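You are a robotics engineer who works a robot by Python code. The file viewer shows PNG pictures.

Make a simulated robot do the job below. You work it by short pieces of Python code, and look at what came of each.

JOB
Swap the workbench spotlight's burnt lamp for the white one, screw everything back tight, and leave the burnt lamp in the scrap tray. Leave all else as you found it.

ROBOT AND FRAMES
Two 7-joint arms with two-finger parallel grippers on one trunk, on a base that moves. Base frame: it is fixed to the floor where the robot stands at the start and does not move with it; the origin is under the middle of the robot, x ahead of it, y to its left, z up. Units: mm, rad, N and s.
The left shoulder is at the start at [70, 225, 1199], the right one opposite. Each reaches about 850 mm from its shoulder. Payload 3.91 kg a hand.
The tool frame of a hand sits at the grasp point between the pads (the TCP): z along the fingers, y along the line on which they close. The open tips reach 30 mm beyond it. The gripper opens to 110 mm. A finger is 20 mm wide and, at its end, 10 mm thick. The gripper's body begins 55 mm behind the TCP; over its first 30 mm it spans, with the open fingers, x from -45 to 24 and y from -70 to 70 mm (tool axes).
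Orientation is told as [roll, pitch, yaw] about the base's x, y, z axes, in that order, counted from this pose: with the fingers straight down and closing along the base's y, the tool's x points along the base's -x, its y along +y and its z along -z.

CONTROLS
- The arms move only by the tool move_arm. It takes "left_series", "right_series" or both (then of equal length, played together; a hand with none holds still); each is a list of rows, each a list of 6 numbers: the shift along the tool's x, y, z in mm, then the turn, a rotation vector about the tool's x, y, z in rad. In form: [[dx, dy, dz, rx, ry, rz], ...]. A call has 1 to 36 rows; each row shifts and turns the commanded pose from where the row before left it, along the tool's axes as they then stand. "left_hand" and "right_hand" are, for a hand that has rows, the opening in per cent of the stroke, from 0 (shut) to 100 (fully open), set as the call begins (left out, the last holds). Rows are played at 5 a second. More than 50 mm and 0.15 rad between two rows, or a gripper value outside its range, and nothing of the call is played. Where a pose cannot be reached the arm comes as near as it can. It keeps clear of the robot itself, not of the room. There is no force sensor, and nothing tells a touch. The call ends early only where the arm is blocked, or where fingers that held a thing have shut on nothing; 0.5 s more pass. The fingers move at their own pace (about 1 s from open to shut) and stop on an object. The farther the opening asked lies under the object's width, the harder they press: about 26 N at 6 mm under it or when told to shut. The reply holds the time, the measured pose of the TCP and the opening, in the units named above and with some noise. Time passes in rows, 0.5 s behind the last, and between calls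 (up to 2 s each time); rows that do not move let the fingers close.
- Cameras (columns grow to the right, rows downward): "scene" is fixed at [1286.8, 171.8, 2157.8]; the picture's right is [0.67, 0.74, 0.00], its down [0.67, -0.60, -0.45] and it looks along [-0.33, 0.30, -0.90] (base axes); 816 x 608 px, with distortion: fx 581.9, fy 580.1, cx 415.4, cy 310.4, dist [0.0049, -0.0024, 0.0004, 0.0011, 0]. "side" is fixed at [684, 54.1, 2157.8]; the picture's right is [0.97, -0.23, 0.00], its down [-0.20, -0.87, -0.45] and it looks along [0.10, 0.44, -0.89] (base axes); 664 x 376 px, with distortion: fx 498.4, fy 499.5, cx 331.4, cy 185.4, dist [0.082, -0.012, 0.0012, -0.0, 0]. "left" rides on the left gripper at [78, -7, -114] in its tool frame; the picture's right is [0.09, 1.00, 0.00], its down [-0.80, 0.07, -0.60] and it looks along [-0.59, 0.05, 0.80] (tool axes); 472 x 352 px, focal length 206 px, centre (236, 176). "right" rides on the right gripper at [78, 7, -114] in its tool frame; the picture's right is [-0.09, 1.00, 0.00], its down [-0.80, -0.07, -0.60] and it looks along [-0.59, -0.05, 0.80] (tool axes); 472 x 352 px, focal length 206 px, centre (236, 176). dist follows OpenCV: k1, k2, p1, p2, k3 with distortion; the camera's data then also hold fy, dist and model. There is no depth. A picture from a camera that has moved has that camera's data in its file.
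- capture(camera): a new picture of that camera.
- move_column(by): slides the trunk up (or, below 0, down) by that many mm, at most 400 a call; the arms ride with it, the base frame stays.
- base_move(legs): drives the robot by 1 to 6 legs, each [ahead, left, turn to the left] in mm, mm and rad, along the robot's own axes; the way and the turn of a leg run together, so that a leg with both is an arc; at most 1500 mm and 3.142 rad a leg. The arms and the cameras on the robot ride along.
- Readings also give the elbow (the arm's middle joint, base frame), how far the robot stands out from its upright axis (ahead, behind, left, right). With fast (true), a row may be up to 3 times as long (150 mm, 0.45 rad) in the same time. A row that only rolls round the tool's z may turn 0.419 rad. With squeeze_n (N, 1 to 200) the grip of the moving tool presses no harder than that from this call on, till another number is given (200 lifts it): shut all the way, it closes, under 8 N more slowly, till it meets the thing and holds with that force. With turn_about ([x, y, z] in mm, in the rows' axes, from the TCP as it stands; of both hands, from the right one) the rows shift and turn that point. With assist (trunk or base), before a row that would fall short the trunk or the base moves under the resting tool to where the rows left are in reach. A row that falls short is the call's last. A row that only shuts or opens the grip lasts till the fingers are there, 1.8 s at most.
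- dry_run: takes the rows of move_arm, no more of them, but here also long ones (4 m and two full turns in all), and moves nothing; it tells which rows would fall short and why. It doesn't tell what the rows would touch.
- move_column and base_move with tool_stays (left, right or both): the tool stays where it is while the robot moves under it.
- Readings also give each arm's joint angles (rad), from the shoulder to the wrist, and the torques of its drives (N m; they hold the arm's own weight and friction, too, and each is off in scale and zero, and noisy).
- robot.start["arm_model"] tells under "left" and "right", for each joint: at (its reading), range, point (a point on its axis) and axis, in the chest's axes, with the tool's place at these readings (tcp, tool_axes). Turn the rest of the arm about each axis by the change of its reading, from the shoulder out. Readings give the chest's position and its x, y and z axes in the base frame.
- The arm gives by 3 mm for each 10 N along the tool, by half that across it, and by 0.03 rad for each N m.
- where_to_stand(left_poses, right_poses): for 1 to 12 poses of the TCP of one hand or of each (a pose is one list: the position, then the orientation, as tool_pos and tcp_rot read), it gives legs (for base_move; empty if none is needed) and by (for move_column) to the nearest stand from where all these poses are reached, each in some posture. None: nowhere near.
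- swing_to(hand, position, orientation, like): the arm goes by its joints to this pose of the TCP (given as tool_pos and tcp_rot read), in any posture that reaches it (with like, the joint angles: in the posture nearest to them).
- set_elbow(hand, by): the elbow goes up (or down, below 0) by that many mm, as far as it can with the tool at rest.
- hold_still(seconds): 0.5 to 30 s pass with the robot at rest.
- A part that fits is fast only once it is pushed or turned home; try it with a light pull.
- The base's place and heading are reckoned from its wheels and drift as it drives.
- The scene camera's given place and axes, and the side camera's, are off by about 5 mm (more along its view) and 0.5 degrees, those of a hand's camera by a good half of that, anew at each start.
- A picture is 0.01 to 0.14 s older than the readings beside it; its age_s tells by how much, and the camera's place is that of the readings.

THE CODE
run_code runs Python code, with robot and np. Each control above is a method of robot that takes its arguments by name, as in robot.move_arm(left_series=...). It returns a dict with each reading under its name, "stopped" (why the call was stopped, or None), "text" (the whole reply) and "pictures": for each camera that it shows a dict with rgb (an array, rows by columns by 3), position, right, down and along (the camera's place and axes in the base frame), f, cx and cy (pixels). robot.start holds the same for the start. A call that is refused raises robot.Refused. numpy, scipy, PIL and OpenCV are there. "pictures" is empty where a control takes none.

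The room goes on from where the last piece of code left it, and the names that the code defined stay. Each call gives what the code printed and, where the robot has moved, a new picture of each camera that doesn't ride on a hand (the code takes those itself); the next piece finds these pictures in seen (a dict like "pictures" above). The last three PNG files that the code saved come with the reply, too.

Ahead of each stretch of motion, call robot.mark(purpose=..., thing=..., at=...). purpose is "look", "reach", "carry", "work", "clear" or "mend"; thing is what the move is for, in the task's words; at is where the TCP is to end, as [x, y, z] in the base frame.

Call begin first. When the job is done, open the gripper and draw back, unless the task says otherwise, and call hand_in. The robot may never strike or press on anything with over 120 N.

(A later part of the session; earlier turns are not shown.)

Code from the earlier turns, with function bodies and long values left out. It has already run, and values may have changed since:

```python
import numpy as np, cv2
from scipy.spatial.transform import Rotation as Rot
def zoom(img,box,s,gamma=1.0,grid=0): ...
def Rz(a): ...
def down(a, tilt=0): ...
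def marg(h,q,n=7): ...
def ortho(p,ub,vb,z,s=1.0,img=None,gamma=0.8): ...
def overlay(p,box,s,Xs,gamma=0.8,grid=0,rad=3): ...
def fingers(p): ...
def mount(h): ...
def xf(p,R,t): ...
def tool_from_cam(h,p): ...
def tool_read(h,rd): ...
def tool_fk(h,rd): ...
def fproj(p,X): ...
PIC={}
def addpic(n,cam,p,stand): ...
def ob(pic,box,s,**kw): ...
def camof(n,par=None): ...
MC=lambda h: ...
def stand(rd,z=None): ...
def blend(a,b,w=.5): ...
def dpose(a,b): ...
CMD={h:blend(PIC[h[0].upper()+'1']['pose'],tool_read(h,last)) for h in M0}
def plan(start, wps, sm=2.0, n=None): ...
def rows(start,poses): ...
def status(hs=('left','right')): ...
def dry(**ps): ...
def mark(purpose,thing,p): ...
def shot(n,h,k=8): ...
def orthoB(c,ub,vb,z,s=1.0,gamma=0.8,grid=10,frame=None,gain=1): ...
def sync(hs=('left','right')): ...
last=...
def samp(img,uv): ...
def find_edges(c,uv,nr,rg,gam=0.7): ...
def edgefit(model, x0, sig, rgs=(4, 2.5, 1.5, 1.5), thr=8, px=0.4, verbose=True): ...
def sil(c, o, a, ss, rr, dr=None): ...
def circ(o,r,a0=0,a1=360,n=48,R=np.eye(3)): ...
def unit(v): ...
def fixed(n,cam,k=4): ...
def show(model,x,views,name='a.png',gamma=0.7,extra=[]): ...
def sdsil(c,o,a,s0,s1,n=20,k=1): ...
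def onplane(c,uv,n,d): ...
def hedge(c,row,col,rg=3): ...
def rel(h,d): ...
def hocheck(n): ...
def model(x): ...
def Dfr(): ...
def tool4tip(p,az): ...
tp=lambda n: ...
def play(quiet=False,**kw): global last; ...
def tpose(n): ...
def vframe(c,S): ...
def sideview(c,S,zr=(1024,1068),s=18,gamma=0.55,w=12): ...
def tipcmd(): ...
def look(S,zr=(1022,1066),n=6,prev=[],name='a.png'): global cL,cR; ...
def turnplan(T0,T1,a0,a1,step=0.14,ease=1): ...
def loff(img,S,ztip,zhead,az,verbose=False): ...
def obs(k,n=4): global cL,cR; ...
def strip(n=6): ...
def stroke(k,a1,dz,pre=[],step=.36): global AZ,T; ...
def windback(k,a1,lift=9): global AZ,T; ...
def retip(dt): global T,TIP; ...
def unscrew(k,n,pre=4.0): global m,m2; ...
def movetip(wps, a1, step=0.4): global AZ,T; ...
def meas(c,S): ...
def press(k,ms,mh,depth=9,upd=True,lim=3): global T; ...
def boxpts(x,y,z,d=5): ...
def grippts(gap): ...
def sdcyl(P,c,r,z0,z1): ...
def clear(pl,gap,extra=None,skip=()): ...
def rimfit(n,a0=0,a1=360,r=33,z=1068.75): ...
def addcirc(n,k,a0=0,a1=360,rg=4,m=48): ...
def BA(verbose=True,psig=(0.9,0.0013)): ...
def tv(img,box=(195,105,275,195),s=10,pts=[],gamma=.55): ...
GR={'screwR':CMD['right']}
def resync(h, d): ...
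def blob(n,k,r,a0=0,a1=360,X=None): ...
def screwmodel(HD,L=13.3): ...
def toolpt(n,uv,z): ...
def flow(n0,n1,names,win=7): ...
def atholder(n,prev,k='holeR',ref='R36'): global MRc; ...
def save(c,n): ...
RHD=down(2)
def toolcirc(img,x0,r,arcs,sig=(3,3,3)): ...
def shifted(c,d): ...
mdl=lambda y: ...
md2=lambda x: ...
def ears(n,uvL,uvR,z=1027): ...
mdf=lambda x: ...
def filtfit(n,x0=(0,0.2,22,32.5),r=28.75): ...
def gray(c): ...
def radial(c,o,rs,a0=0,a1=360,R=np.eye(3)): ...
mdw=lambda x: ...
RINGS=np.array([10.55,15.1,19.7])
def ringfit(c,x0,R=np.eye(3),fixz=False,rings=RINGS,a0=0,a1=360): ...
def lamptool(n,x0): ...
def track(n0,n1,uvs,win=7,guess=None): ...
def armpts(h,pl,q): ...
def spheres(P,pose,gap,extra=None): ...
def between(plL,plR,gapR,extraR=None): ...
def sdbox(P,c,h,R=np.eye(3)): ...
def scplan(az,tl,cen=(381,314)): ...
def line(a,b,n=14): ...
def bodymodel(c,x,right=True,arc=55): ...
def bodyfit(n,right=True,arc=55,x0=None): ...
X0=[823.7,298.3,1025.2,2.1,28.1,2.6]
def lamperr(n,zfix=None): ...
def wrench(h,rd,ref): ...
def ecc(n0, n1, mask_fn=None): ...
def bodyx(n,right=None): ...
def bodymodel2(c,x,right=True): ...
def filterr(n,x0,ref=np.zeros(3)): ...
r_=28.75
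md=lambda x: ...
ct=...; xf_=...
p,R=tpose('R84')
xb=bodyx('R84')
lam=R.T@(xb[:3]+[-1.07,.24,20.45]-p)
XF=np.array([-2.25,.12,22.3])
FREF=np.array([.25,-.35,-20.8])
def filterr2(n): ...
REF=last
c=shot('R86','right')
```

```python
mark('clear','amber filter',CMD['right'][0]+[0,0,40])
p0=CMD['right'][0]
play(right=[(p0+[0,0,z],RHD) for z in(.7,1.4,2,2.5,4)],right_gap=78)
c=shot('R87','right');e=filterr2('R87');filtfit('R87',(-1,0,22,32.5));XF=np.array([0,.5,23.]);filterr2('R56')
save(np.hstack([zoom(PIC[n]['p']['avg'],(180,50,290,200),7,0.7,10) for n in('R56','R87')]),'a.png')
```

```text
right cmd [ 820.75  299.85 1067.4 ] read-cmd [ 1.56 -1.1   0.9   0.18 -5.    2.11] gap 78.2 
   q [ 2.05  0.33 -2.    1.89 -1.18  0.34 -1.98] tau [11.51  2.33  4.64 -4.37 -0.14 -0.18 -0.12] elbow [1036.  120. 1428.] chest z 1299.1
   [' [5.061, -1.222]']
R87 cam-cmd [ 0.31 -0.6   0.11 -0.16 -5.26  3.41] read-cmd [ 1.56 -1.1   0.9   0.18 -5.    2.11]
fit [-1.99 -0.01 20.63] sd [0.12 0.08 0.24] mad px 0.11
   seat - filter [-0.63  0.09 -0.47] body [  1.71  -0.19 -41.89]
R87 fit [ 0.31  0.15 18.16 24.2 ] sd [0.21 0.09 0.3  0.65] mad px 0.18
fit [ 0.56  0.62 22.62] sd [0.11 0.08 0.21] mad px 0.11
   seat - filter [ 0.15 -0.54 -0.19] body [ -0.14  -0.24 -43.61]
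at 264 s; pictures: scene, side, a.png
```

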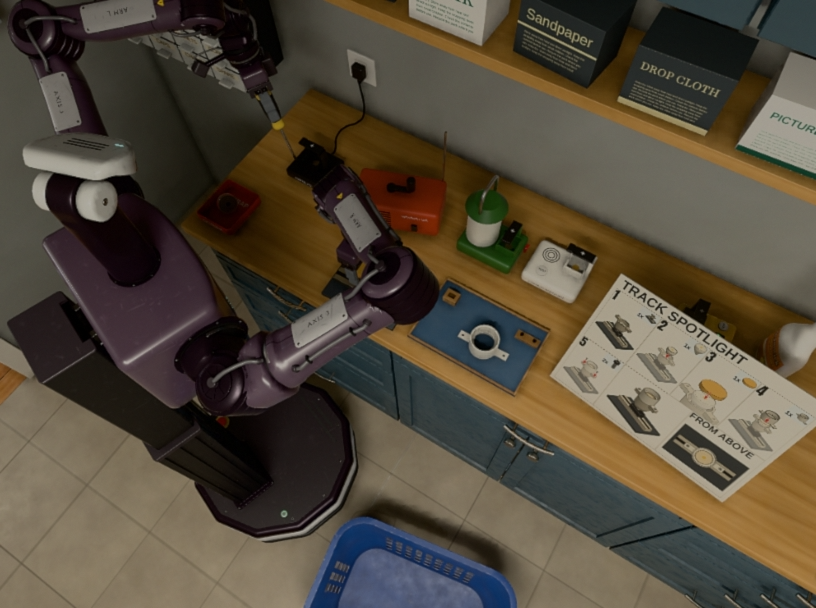

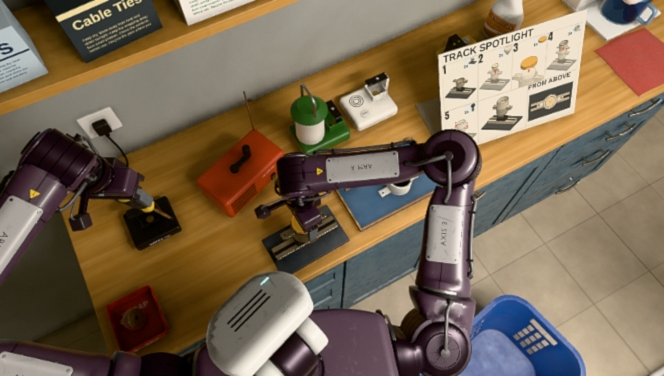

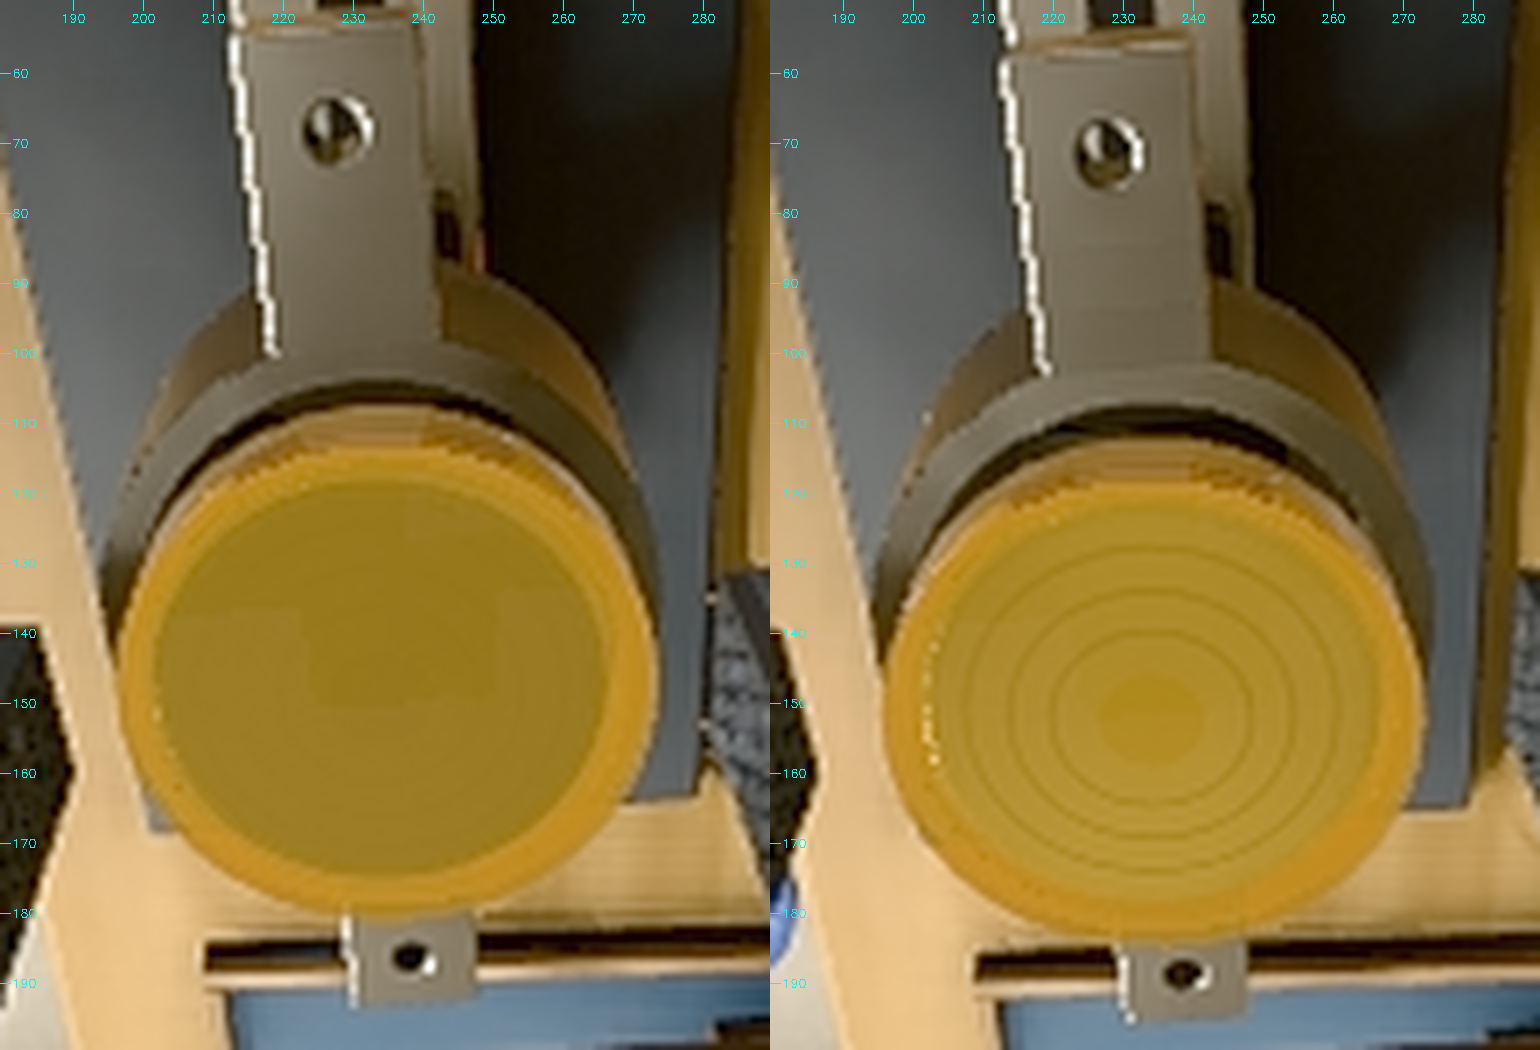

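```python
def filttilt(n,x0,r=28.35,h=10.5):
    ct=dict(MC('right'),avg=PIC[n]['p']['avg'])
    def md(x):
        R=Rot.from_rotvec([0,np.radians(x[3]),0]).as_matrix();o=np.array(x[:3])
        return [(ct,circ(o,r,95,265,60,R)),(ct,circ(o+R[:,2]*h,r,-55,55,40,R))]
    print(n,end=' ');x=edgefit(md,x0,[3,3,4,4],rgs=(2,1.2,1.2),thr=4);return x,ct,md
ims=[]
for n,x0 in[('R56',(1.2,.6,21,0)),('R57',(.5,.2,20.3,0)),('R58',(.5,.2,20.3,0)),('R61',(.5,.1,20.8,0)),('R83',(-.7,.4,20.6,0)),('R84',(-1.2,.1,20.3,0)),('R86',(-1.2,.1,20.3,0)),('R87',(-1,0,18.8,0))]:
    x,k,md=filttilt(n,x0)
    if n in('R56','R87'):
        p,R=tpose(n);xb=edgefit(lambda x:bodymodel2(camof(n),x,True),X0,[2,2,1.5,.5,.05,.05],rgs=(3,2,1.5,1.2),thr=4,verbose=False)
        lam=R.T@(xb[:3]+[-1.07,.24,20.45]-p);k.pop('gr',None);print('     lamp by body',lam,'by rings',ringfit(k,lam))
        ims.append(overlay(k,(188,98,282,192),10,[X for _,X in md(x)]+[circ(lam,24.6)],0.8,10))
save(np.hstack(ims),'a.png')
cl=shot('L87','left',16);uv=fproj(cl,[823,299,1040])[0].round().astype(int);save(zoom(cl['avg'],(uv[0]-28,uv[1]-28,uv[0]+28,uv[1]+28),18,0.6,10),'b.png')
```

```text
R56 fit [ 1.58  0.75 20.63  0.42] sd [0.1  0.06 0.32 0.62] mad px 0.1
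     lamp by body [ 1.25 -0.01 23.16] by rings (array([ 1.21, -0.06, 23.38]), -0.022)
R57 fit [ 0.95  0.24 19.47  0.75] sd [0.12 0.07 0.37 0.67] mad px 0.1
R58 fit [ 1.    0.27 19.12  1.81] sd [0.13 0.07 0.37 0.58] mad px 0.11
R61 fit [ 0.64  0.23 20.49  0.97] sd [0.1  0.06 0.29 0.53] mad px 0.1
R83 fit [-0.82  0.54 20.59  0.68] sd [0.1  0.06 0.29 0.52] mad px 0.1
R84 fit [-1.04  0.26 19.51  1.87] sd [0.14 0.08 0.36 0.6 ] mad px 0.16
R86 fit [-0.9   0.18 19.72  1.2 ] sd [0.12 0.06 0.34 0.67] mad px 0.12
R87 fit [-0.91  0.11 18.73 -0.06] sd [0.11 0.06 0.31 0.71] mad px 0.11
     lamp by body [-0.54  0.03 21.45] by rings (array([-0.58,  0.01, 21.61]), -0.183)
L87 cam-cmd [ 0.79 -1.71 -0.19 -5.25 -2.52  0.81] read-cmd [ 2.34 -1.07  1.09 -4.5  -2.81 -0.97]
at 264 s; pictures: a.png, b.png
```

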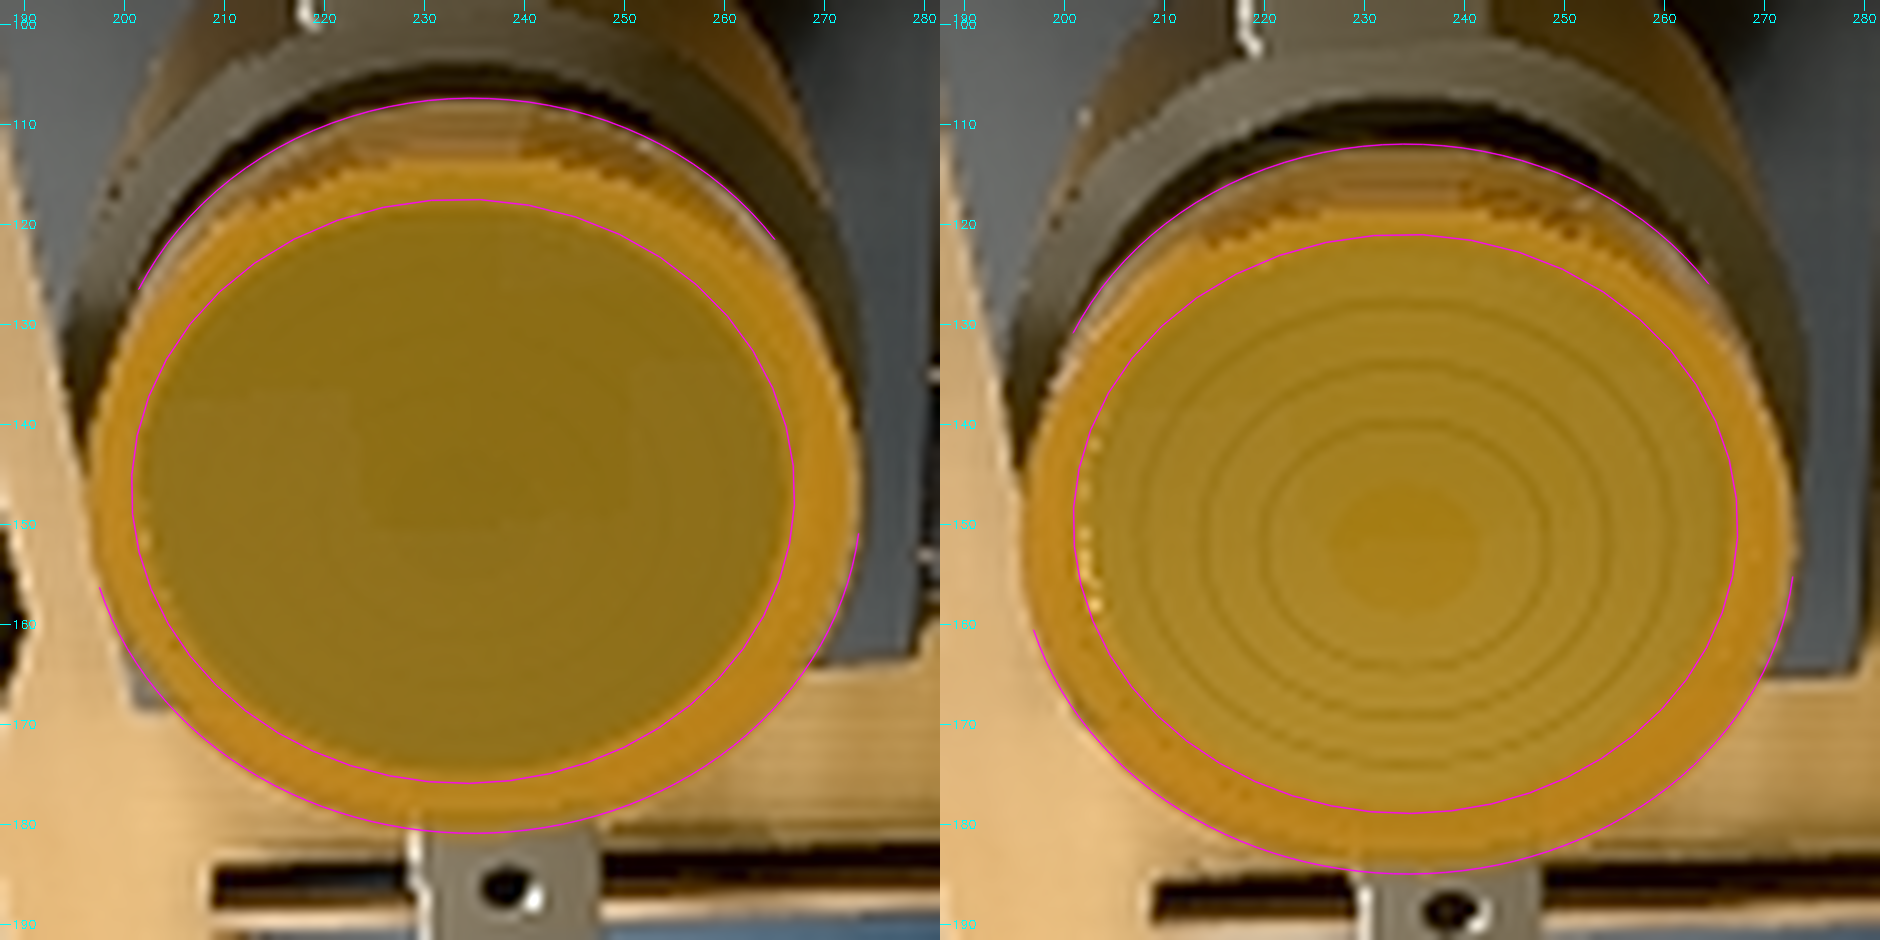

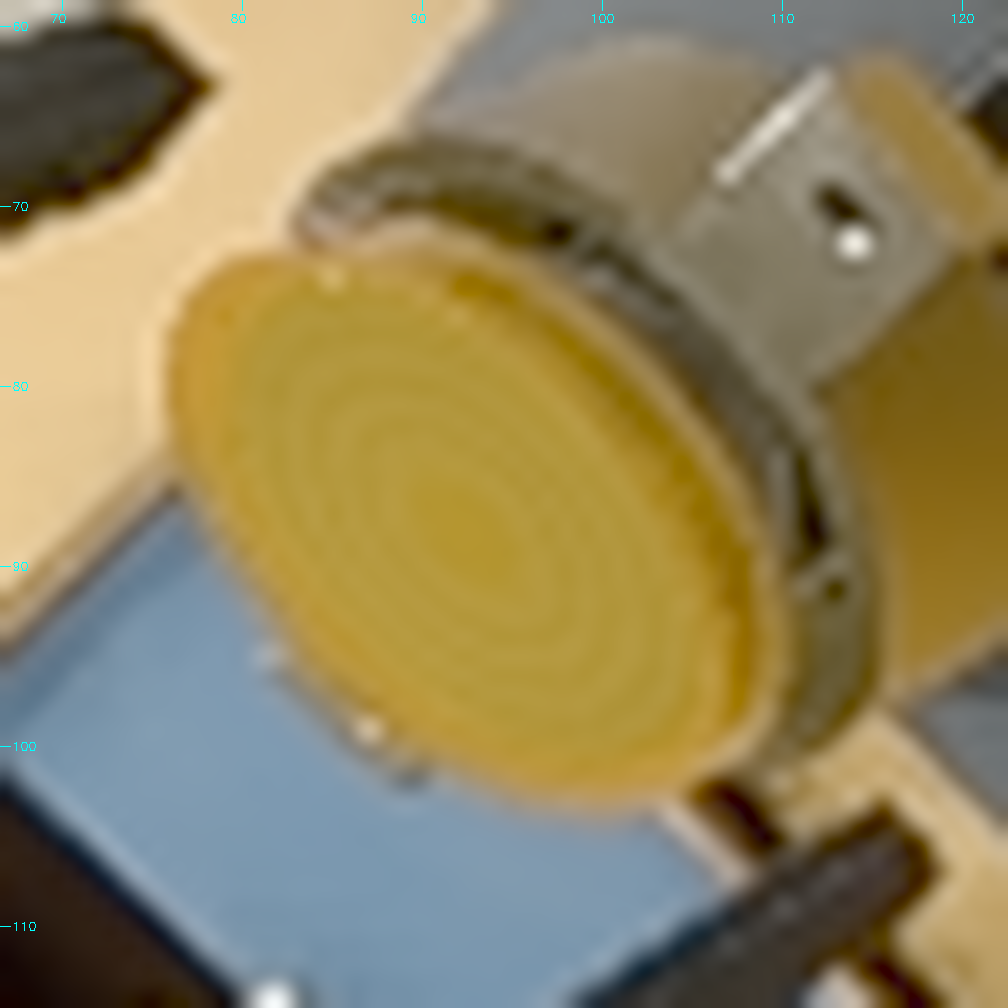

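```python
hp=GR['hoodpark'][0];p0=CMD['right'][0]
pl=plan(CMD['right'],[(p0+[0,0,30],RHD,14),((890,303,1106),RHD,35),((1080,316,1075),RHD,44),((hp[0],hp[1],1035),RHD,35),((hp[0],hp[1],1002),RHD,18)],2.0)
m=clear(pl[1:],78);r=dry(right=pl)
if 'every row' in r['text'] and m>5:
    mark('reach','hood in the blue tray',hp)
    play(right=pl)
    c=shot('R88','right')
    save(np.hstack([zoom(PIC[n]['p']['avg'],(175,45,295,210),4,0.7,20) for n in('R51','R52','R54','R88')]),'a.png')
```

```text
clear {'body': (23.5, 0), 'hood': (12.3, 0), 'ears': (34.3, 0), 'hoodp': (10.8, 13)}
dry 15 every row is in reach
right cmd [1125.  318. 1002.] read-cmd [ 0.67 -1.06  0.5   0.14 -4.    2.11] gap 78.2 
   q [ 1.98  0.75 -2.34  1.46 -1.11  0.34 -2.83] tau [13.31 -1.27  4.49 -3.91 -0.14 -0.34 -0.07] elbow [1129.   44. 1376.] chest z 1300.2
   [' [5.934, -0.175]']
R88 cam-cmd [ 1.    1.19  0.18  0.45 -3.56  2.24] read-cmd [ 0.67 -1.06  0.5   0.14 -4.    2.11]
at 268 s; pictures: scene, side, a.png
```

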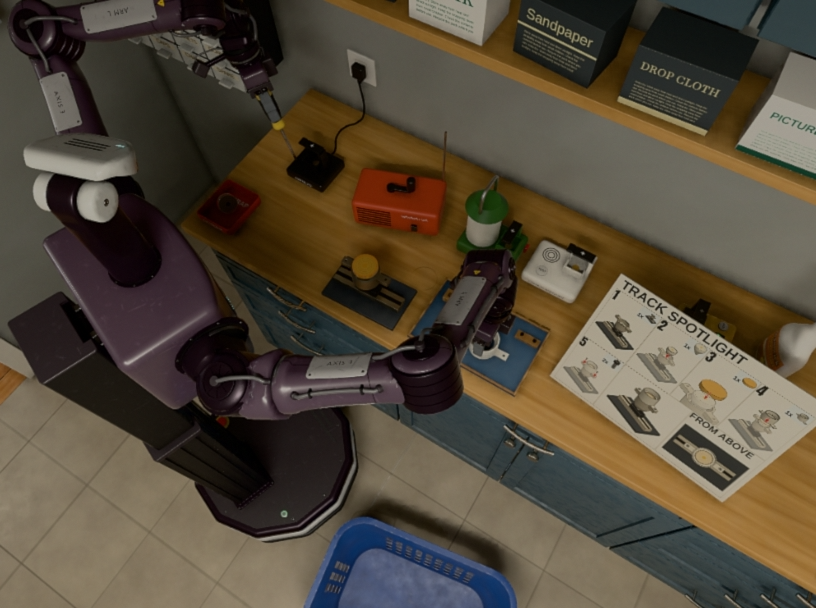

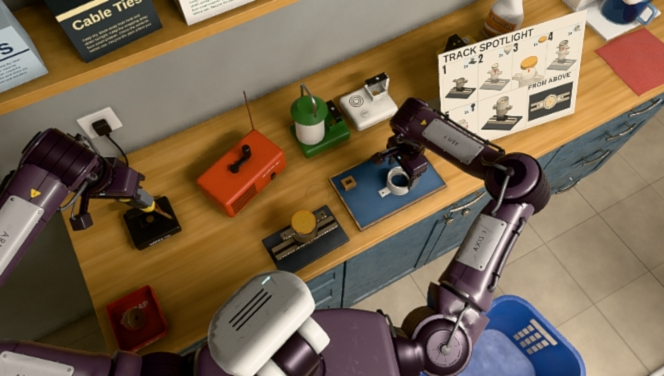

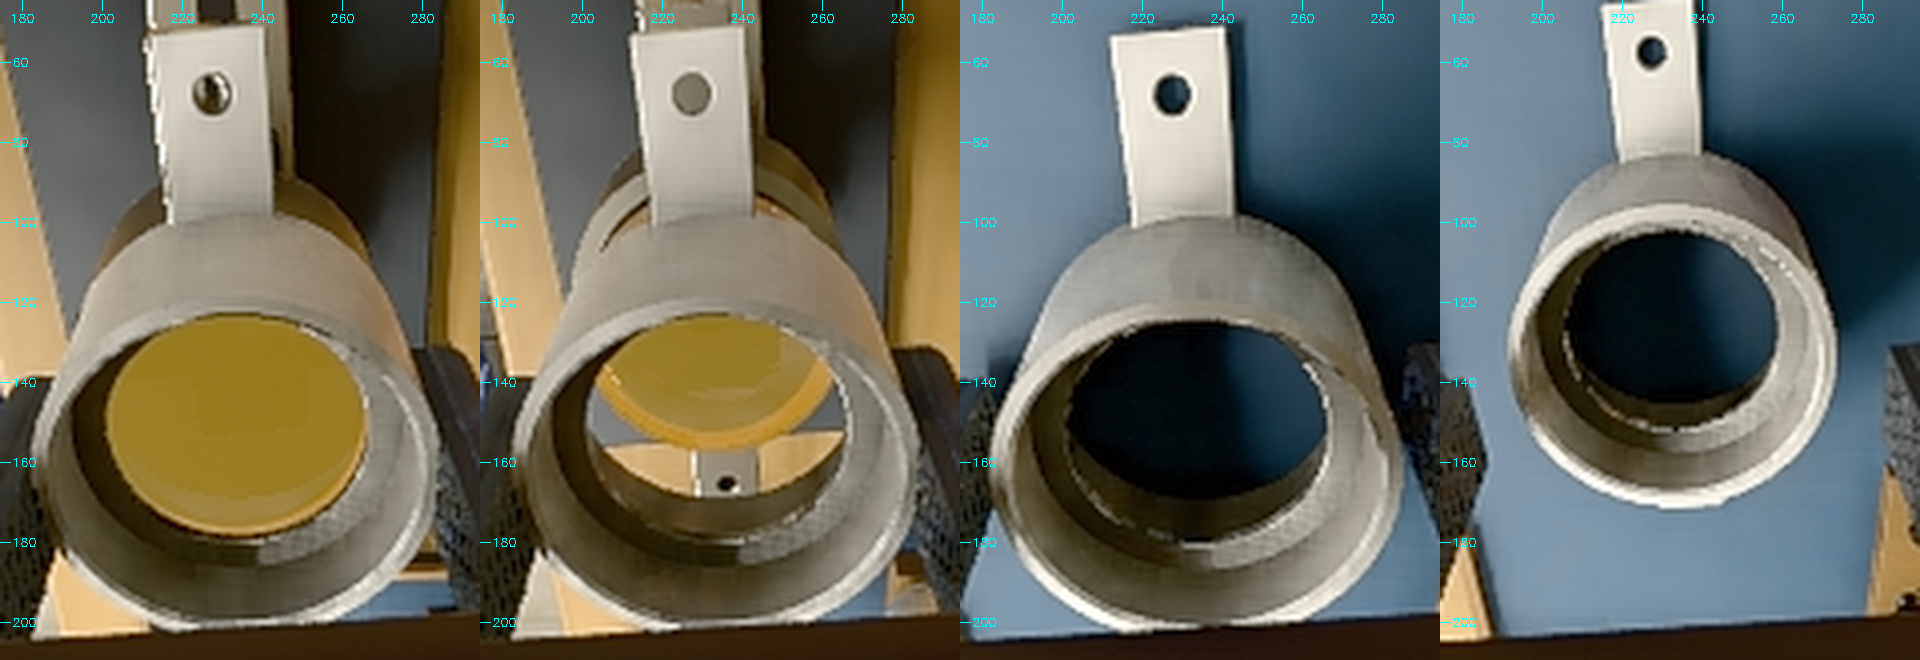

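```python
def hoodmodel(ct,x):
    R=Rot.from_rotvec([0,np.radians(x[4]),0]).as_matrix()@Rz(x[3]);o=np.array(x[:3]);h=37.7
    L=[circ([0,0,0],33,75,150,20),circ([0,0,0],33,210,285,20),circ([51.85,0,h],3.2,0,360,24),line((36,9,h),(59,9,h)),line((36,-9,h),(59,-9,h)),line((61,-7,h),(61,7,h),10),circ([0,0,41.4],33,22,50,10),circ([0,0,41.4],33,-50,-22,10)]
    return [(ct,X@R.T+o) for X in L]
def hoodfit(n,x0,tsig=.01):
    ct=dict(MC('right'),avg=PIC[n]['p']['avg']);print(n,end=' ')
    return edgefit(lambda x:hoodmodel(ct,x),x0,[3,3,3,1,tsig],rgs=(3,2,1.2,1.2),thr=5),ct
for n in('R51','R52','R54'): xh,k=hoodfit(n,[2,0,-2,0,0])
xh,k=hoodfit('R88',[2,0,40,0,0]);im0=overlay(k,(175,40,295,210),6,[X for _,X in hoodmodel(k,xh)],0.7,20)
if np.abs(xh[:2]).max()<4.5:
    tg=rel('right',[(xh[0]-1)*.7,(xh[1]-.15)*.7,xh[2]+2])
    play(right=plan(CMD['right'],[(tg[0],RHD,14)],1.5))
    c=shot('R89','right');xh,k=hoodfit('R89',[1,0,-2,0,0])
save(np.hstack([im0,overlay(k,(175,40,295,210),6,[X for _,X in hoodmodel(k,xh)],0.7,20)]),'a.png')
```

```text
R51 fit [ 1.83  0.1  -1.45  0.23  0.  ] sd [0.06 0.07 0.15 0.1  0.01] mad px 0.19
R52 fit [ 1.7   0.17 -1.25  0.21 -0.  ] sd [0.06 0.07 0.14 0.1  0.01] mad px 0.13
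R54 fit [ 1.68  0.2  -2.32  0.4  -0.  ] sd [0.06 0.06 0.12 0.09 0.01] mad px 0.11
R88 fit [ 2.46 -1.   40.31  0.09  0.  ] sd [0.07 0.06 0.19 0.1  0.01] mad px 0.1
right cmd [1124.    317.16  959.69] read-cmd [ 0.05 -0.05  0.51  0.14 -4.    2.11] gap 78.2 
   q [ 1.88  0.73 -2.35  1.43 -1.03  0.29 -2.82] tau [12.67 -0.72  4.09 -3.5  -0.02 -0.34 -0.08] elbow [1129.   54. 1358.] chest z 1300.2
   [' [5.934, -0.175]']
R89 cam-cmd [-0.66  0.09 -0.99  1.06 -3.82  2.4 ] read-cmd [ 0.05 -0.05  0.51  0.14 -4.    2.11]
R89 fit [ 0.47  0.31 -2.92  0.22 -0.  ] sd [0.06 0.05 0.12 0.09 0.01] mad px 0.11
at 269 s; pictures: scene, side, a.png
```

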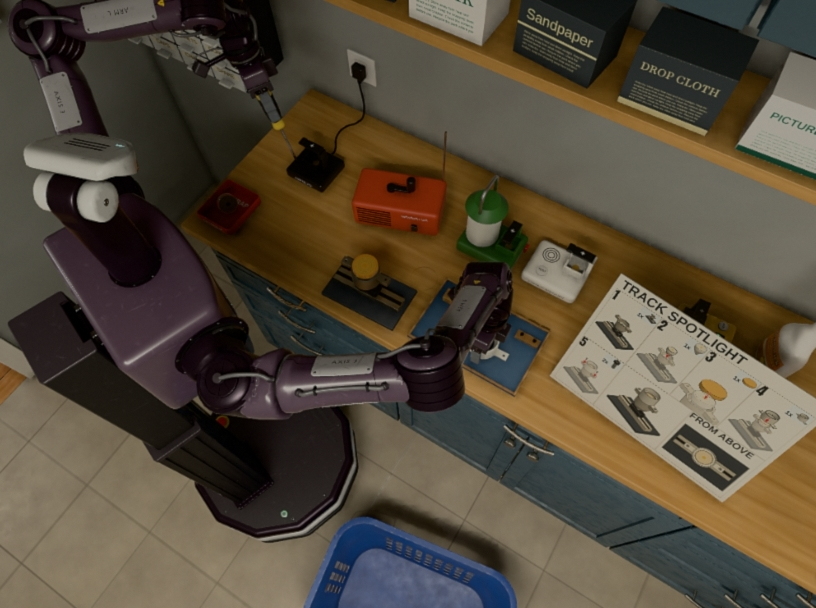

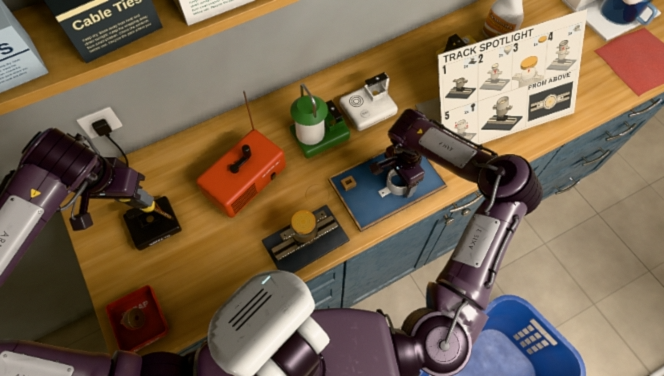

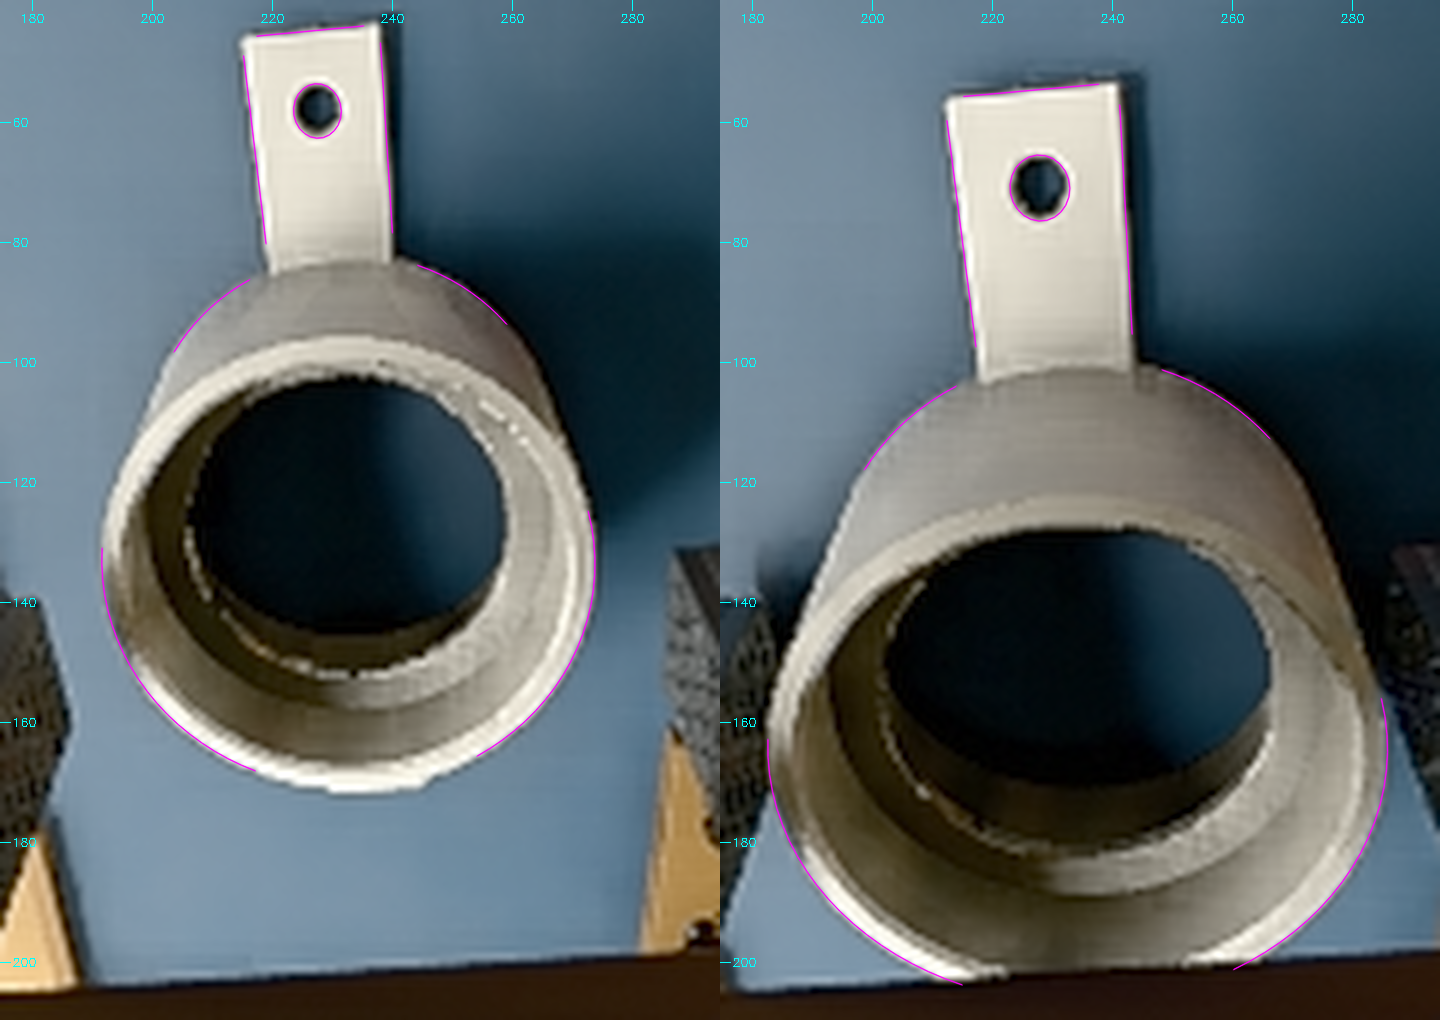

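```python
play(right=[CMD['right']],right_gap=0,squeeze_n=20)
HOODP=np.vstack([circ([0,0,39],33),circ([0,0,-3],33),boxpts((-62,62),(-9,9),(35,39))])
p0=CMD['right'][0];tg=np.array([821.8,299.7,1096.])
pl=plan(CMD['right'],[(p0+[0,0,45],RHD,20),((1075,315,1085),RHD,42),((890,302,1120),RHD,42),((tg[0],tg[1],1113),RHD,28),(tg,RHD,10)],2.0)
m=clear(pl[1:],65,HOODP,skip=('hoodp',));r=dry(right=pl)
if 62<last['right_finger_gap']<66 and m>3:
    mark('carry','hood back onto the spotlight',(tg[0],tg[1],1064.6))
    play(right=pl)
    c=shot('R90','right');cl=shot('L90','left');xh,k=hoodfit('R90',[.5,.2,-2.9,.2,0]);hoodfit('R90',[.5,.2,-2.9,.2,0],2);hoodfit('R52',[1.7,.2,-1.3,.2,0],2)
    save(np.hstack([zoom(PIC[n]['p']['avg'],(180,45,290,205),7,0.7,10) for n in('R52','R90')]),'a.png')
```

```text
right cmd [1124.    317.16  959.69] read-cmd [ 0.98 -0.43  0.31  2.    0.07  3.11] gap 64.2 
   q [ 1.88  0.74 -2.35  1.43 -1.03  0.29 -2.82] tau [12.94 -1.24  4.1  -4.   -0.12 -0.17 -0.04] elbow [1130.   50. 1356.] chest z 1300.2
   [' [5.934, -0.175]']
clear {'body': (30.0, 14), 'hood': (5.0, 14), 'ears': (26.0, 14), 'bench': (24.8, 0), 'tray': (17.5, 0)}
dry 16 every row is in reach
right cmd [ 821.8  299.7 1096. ] read-cmd [ 2.28 -1.68  1.8   0.07 -2.    3.11] gap 64.2 
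   q [ 2.11  0.35 -1.97  1.9  -1.21  0.41 -1.99] tau [11.03  2.54  4.65 -4.48  0.02 -0.32 -0.11] elbow [1038.  113. 1441.] chest z 1300.2
   [' [5.061, -1.047]']
R90 cam-cmd [ 0.34 -0.17  1.53  0.11 -1.64  0.26] read-cmd [ 2.28 -1.68  1.8   0.07 -2.    3.11]
L90 cam-cmd [ 0.81 -1.31 -0.29 -5.48 -2.73  0.99] read-cmd [ 2.59 -0.94  0.19 -3.94 -1.99 -1.85]
R90 fit [ 0.27  0.21 -2.91 -0.21  0.  ] sd [0.06 0.07 0.17 0.1  0.01] mad px 0.16
R90 fit [ 0.14  0.22 -2.89 -0.21  0.22] sd [0.36 0.07 0.18 0.11 0.64] mad px 0.15
R52 fit [ 1.78  0.17 -1.28  0.21 -0.13] sd [0.39 0.08 0.16 0.11 0.69] mad px 0.12
at 275 s; pictures: scene, side, a.png
```

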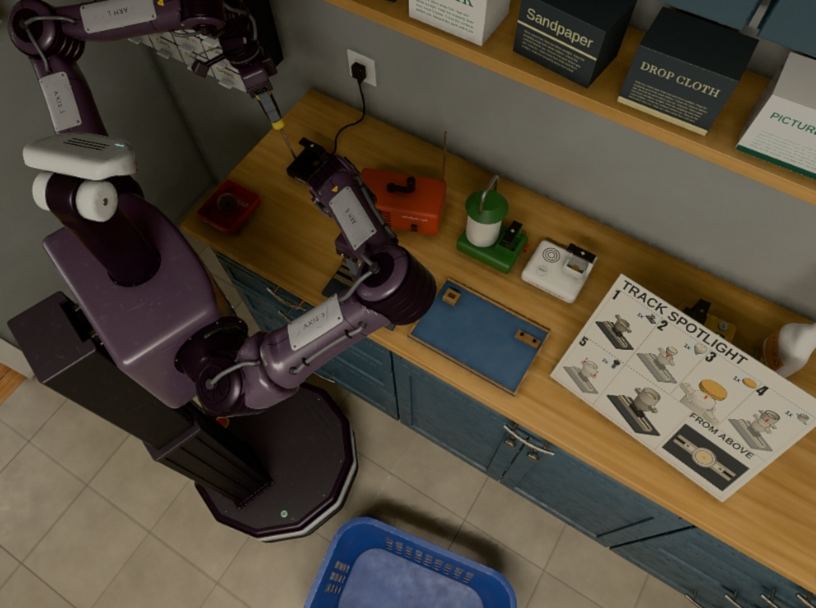

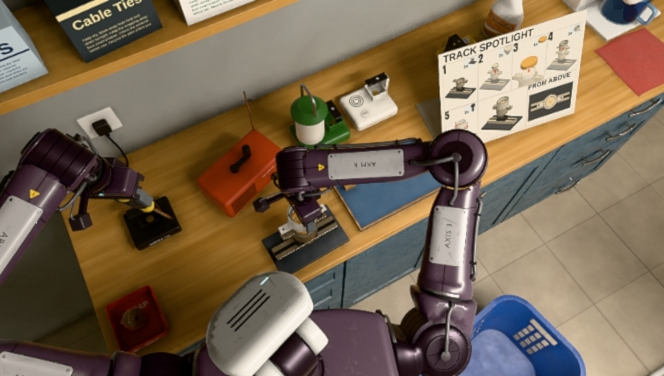

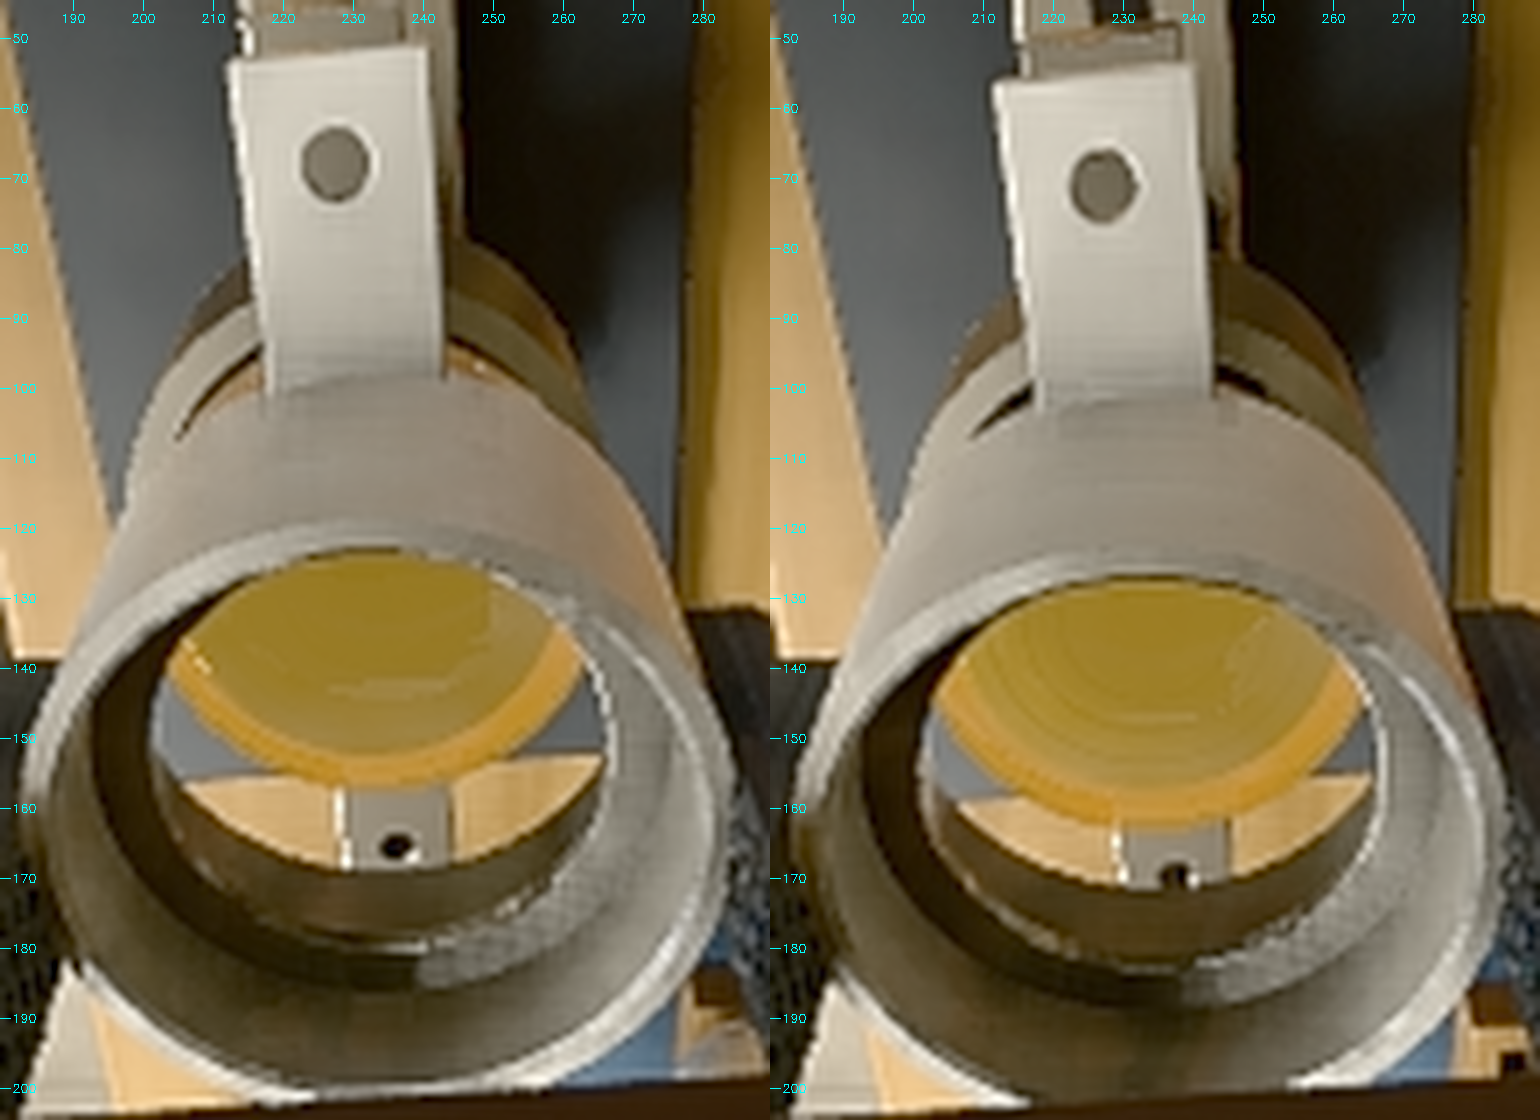

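```python
def platemodel(c,x,far=True):
    # x: axis x,y, z of lamp face, az, then the four edge offsets
    o=np.array([x[0],x[1],x[2]-125.5]);R=Rz(x[3])
    L=[line((-85,x[4],0),(15,x[4],0),40),line((-85,x[5],0),(15,x[5],0),40),line((x[6],-55,0),(x[6],-24,0),16),line((x[6],24,0),(x[6],55,0),16)]
    return [(c,X@R.T+o) for X in L]
PLs=[]
for n in('R62','R63','R64','R77','R81','R87'):
    k=camof(n);p,R=tpose(n);ct=dict(MC('right'),avg=k['avg'])
    xb=edgefit(lambda x:bodymodel2(k,x,True),X0,[2,2,1.5,.5,.05,.05],rgs=(3,2,1.5,1.2),thr=4,verbose=False)
    f=p+R@ringfit(ct,R.T@(xb[:3]+[-1.07,.24,20.45]-p))[0]
    x=edgefit(lambda x:platemodel(k,x),[*f,xb[3],-59,59,-99],[1e-3]*4+[3,3,3],rgs=(3,2,1.2,1.2),thr=4);PLs.append(x[4:])
PLm=np.median(PLs,0);print(PLm)
def platefit(n,zs=.7):
    k=camof(n);p,R=tpose(n)
    x=edgefit(lambda x:platemodel(k,x),[822.7,298.9,1045.7,2.15,*PLm],[3,3,zs,1]+[1e-3]*3,rgs=(3,2,1.2,1.2),thr=4,verbose=False);return x
def hooderr(n,x0):
    p,R=tpose(n);x=platefit(n);xh,ct=hoodfit(n,x0);b=p+R@(xh[:3]+[0,0,41.4])
    azh=np.degrees(np.arctan2(-R[1,0],-R[0,0]))-xh[3]
    lam=R.T@(x[:3]-p);rf=ringfit(ct,lam,fixz=True,a0=100,a1=260)
    e=x[:3]-[0,0,18.7]-b;print('   seat - hood',e.round(2),'az err',round(x[3]-azh,2),'| rings - plate (tool)',(rf[0]-lam).round(2),rf[1]);return e,x[3]-azh,x
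hooderr('R51',[1.8,.1,-1.4,.2,0]);hooderr('R52',[1.8,.1,-1.4,.2,0]);XH=xh.copy();e,da,x=hooderr('R90',XH)
save(overlay(c,(150,0,320,200),6,[X for _,X in platemodel(c,x)],0.6,10),'a.png')
```

```text
fit [ 822.43  298.66 1045.84    2.13  -60.22   59.96  -99.  ] sd [0.   0.   0.   0.   0.09 0.11 3.  ] mad px 0.12
fit [ 822.28  300.56 1044.94    2.18  -60.04   60.13  -99.  ] sd [0.   0.   0.   0.   0.08 0.11 3.  ] mad px 0.11
fit [ 822.6   298.27 1045.76    2.03  -60.17   59.91  -99.  ] sd [0.   0.   0.   0.   0.08 0.11 3.  ] mad px 0.19
fit [ 822.94  299.92 1046.45    2.1   -59.95   58.35  -99.  ] sd [0.   0.   0.   0.   0.08 0.15 3.  ] mad px 0.21
fit [ 821.89  298.47 1045.13    2.04  -60.18   60.06  -99.  ] sd [0.   0.   0.   0.   0.08 0.11 3.  ] mad px 0.15
fit [ 822.37  299.03 1046.3     2.09  -60.27   59.84  -99.  ] sd [0.   0.   0.   0.   0.08 0.13 3.  ] mad px 0.2
[-60.18  59.93 -99.  ]
R51 fit [ 1.82  0.1  -1.46  0.22  0.  ] sd [0.06 0.07 0.14 0.1  0.01] mad px 0.18
   seat - hood [-0.27 -1.12 -0.67] az err 0.31 | rings - plate (tool) [-1.33  0.11  0.  ] -0.004
R52 fit [ 1.7   0.17 -1.24  0.21 -0.  ] sd [0.06 0.07 0.14 0.1  0.01] mad px 0.13
   seat - hood [ -0.62  -2.13 -35.94] az err -0.09 | rings - plate (tool) [-1.68  3.33  0.  ] -0.045
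R90 fit [ 0.27  0.23 -2.9  -0.24  0.  ] sd [0.07 0.07 0.17 0.1  0.01] mad px 0.15
   seat - hood [ -0.17  -0.86 -32.97] az err -0.25 | rings - plate (tool) [-0.37 -0.15  0.  ] -0.058
at 275 s; pictures: a.png
```

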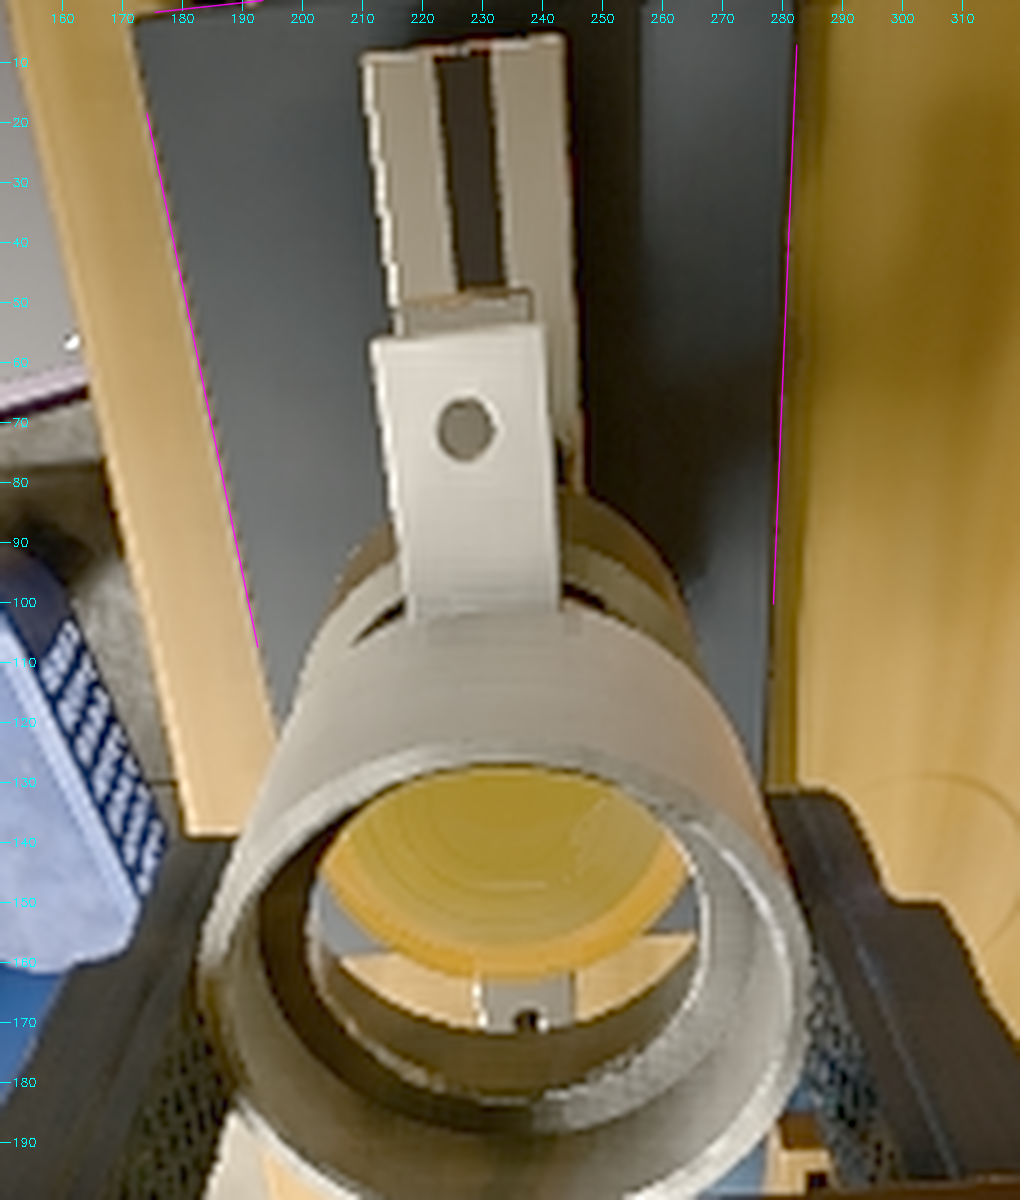

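```python
REF=last;p0=CMD['right'][0];RH2=down(1.8);d=np.array([.15,-.55,0])
play(right=plan(CMD['right'],[(p0+d+[0,0,-8],RH2,4),(p0+d+[0,0,-16],RH2,3),(p0+d+[0,0,-28],RH2,4)],1.2))
c=shot('R91','right');e,da,x=hooderr('R91',XH);print('force on hand',wrench('right',last,REF))
save(np.hstack([zoom(PIC[n]['p']['avg'],(180,45,290,205),7,0.7,10) for n in('R51','R91')]),'a.png')
```

```text
right cmd [ 821.95  299.15 1068.  ] read-cmd [ 1.99 -0.88  0.7   0.07 -2.    6.6 ] gap 64.2 
   q [ 2.06  0.34 -2.    1.9  -1.18  0.35 -1.98] tau [11.62  1.78  4.77 -4.32 -0.07 -0.39 -0.05] elbow [1038.  119. 1429.] chest z 1300.2
   [' [5.061, -1.222]']
R91 cam-cmd [ 1.43 -0.73  1.02  1.79 -1.69  6.47] read-cmd [ 1.99 -0.88  0.7   0.07 -2.    6.6 ]
R91 fit [ 0.27  0.17 -3.01 -0.14  0.  ] sd [0.06 0.06 0.16 0.09 0.01] mad px 0.15
   seat - hood [-0.76  0.34 -3.69] az err -0.34 | rings - plate (tool) [-0.02 -0.21  0.  ] -0.035
force on hand [ 0.87  0.39 -0.52 -0.09  0.31  0.06]
at 277 s; pictures: scene, side, a.png
```

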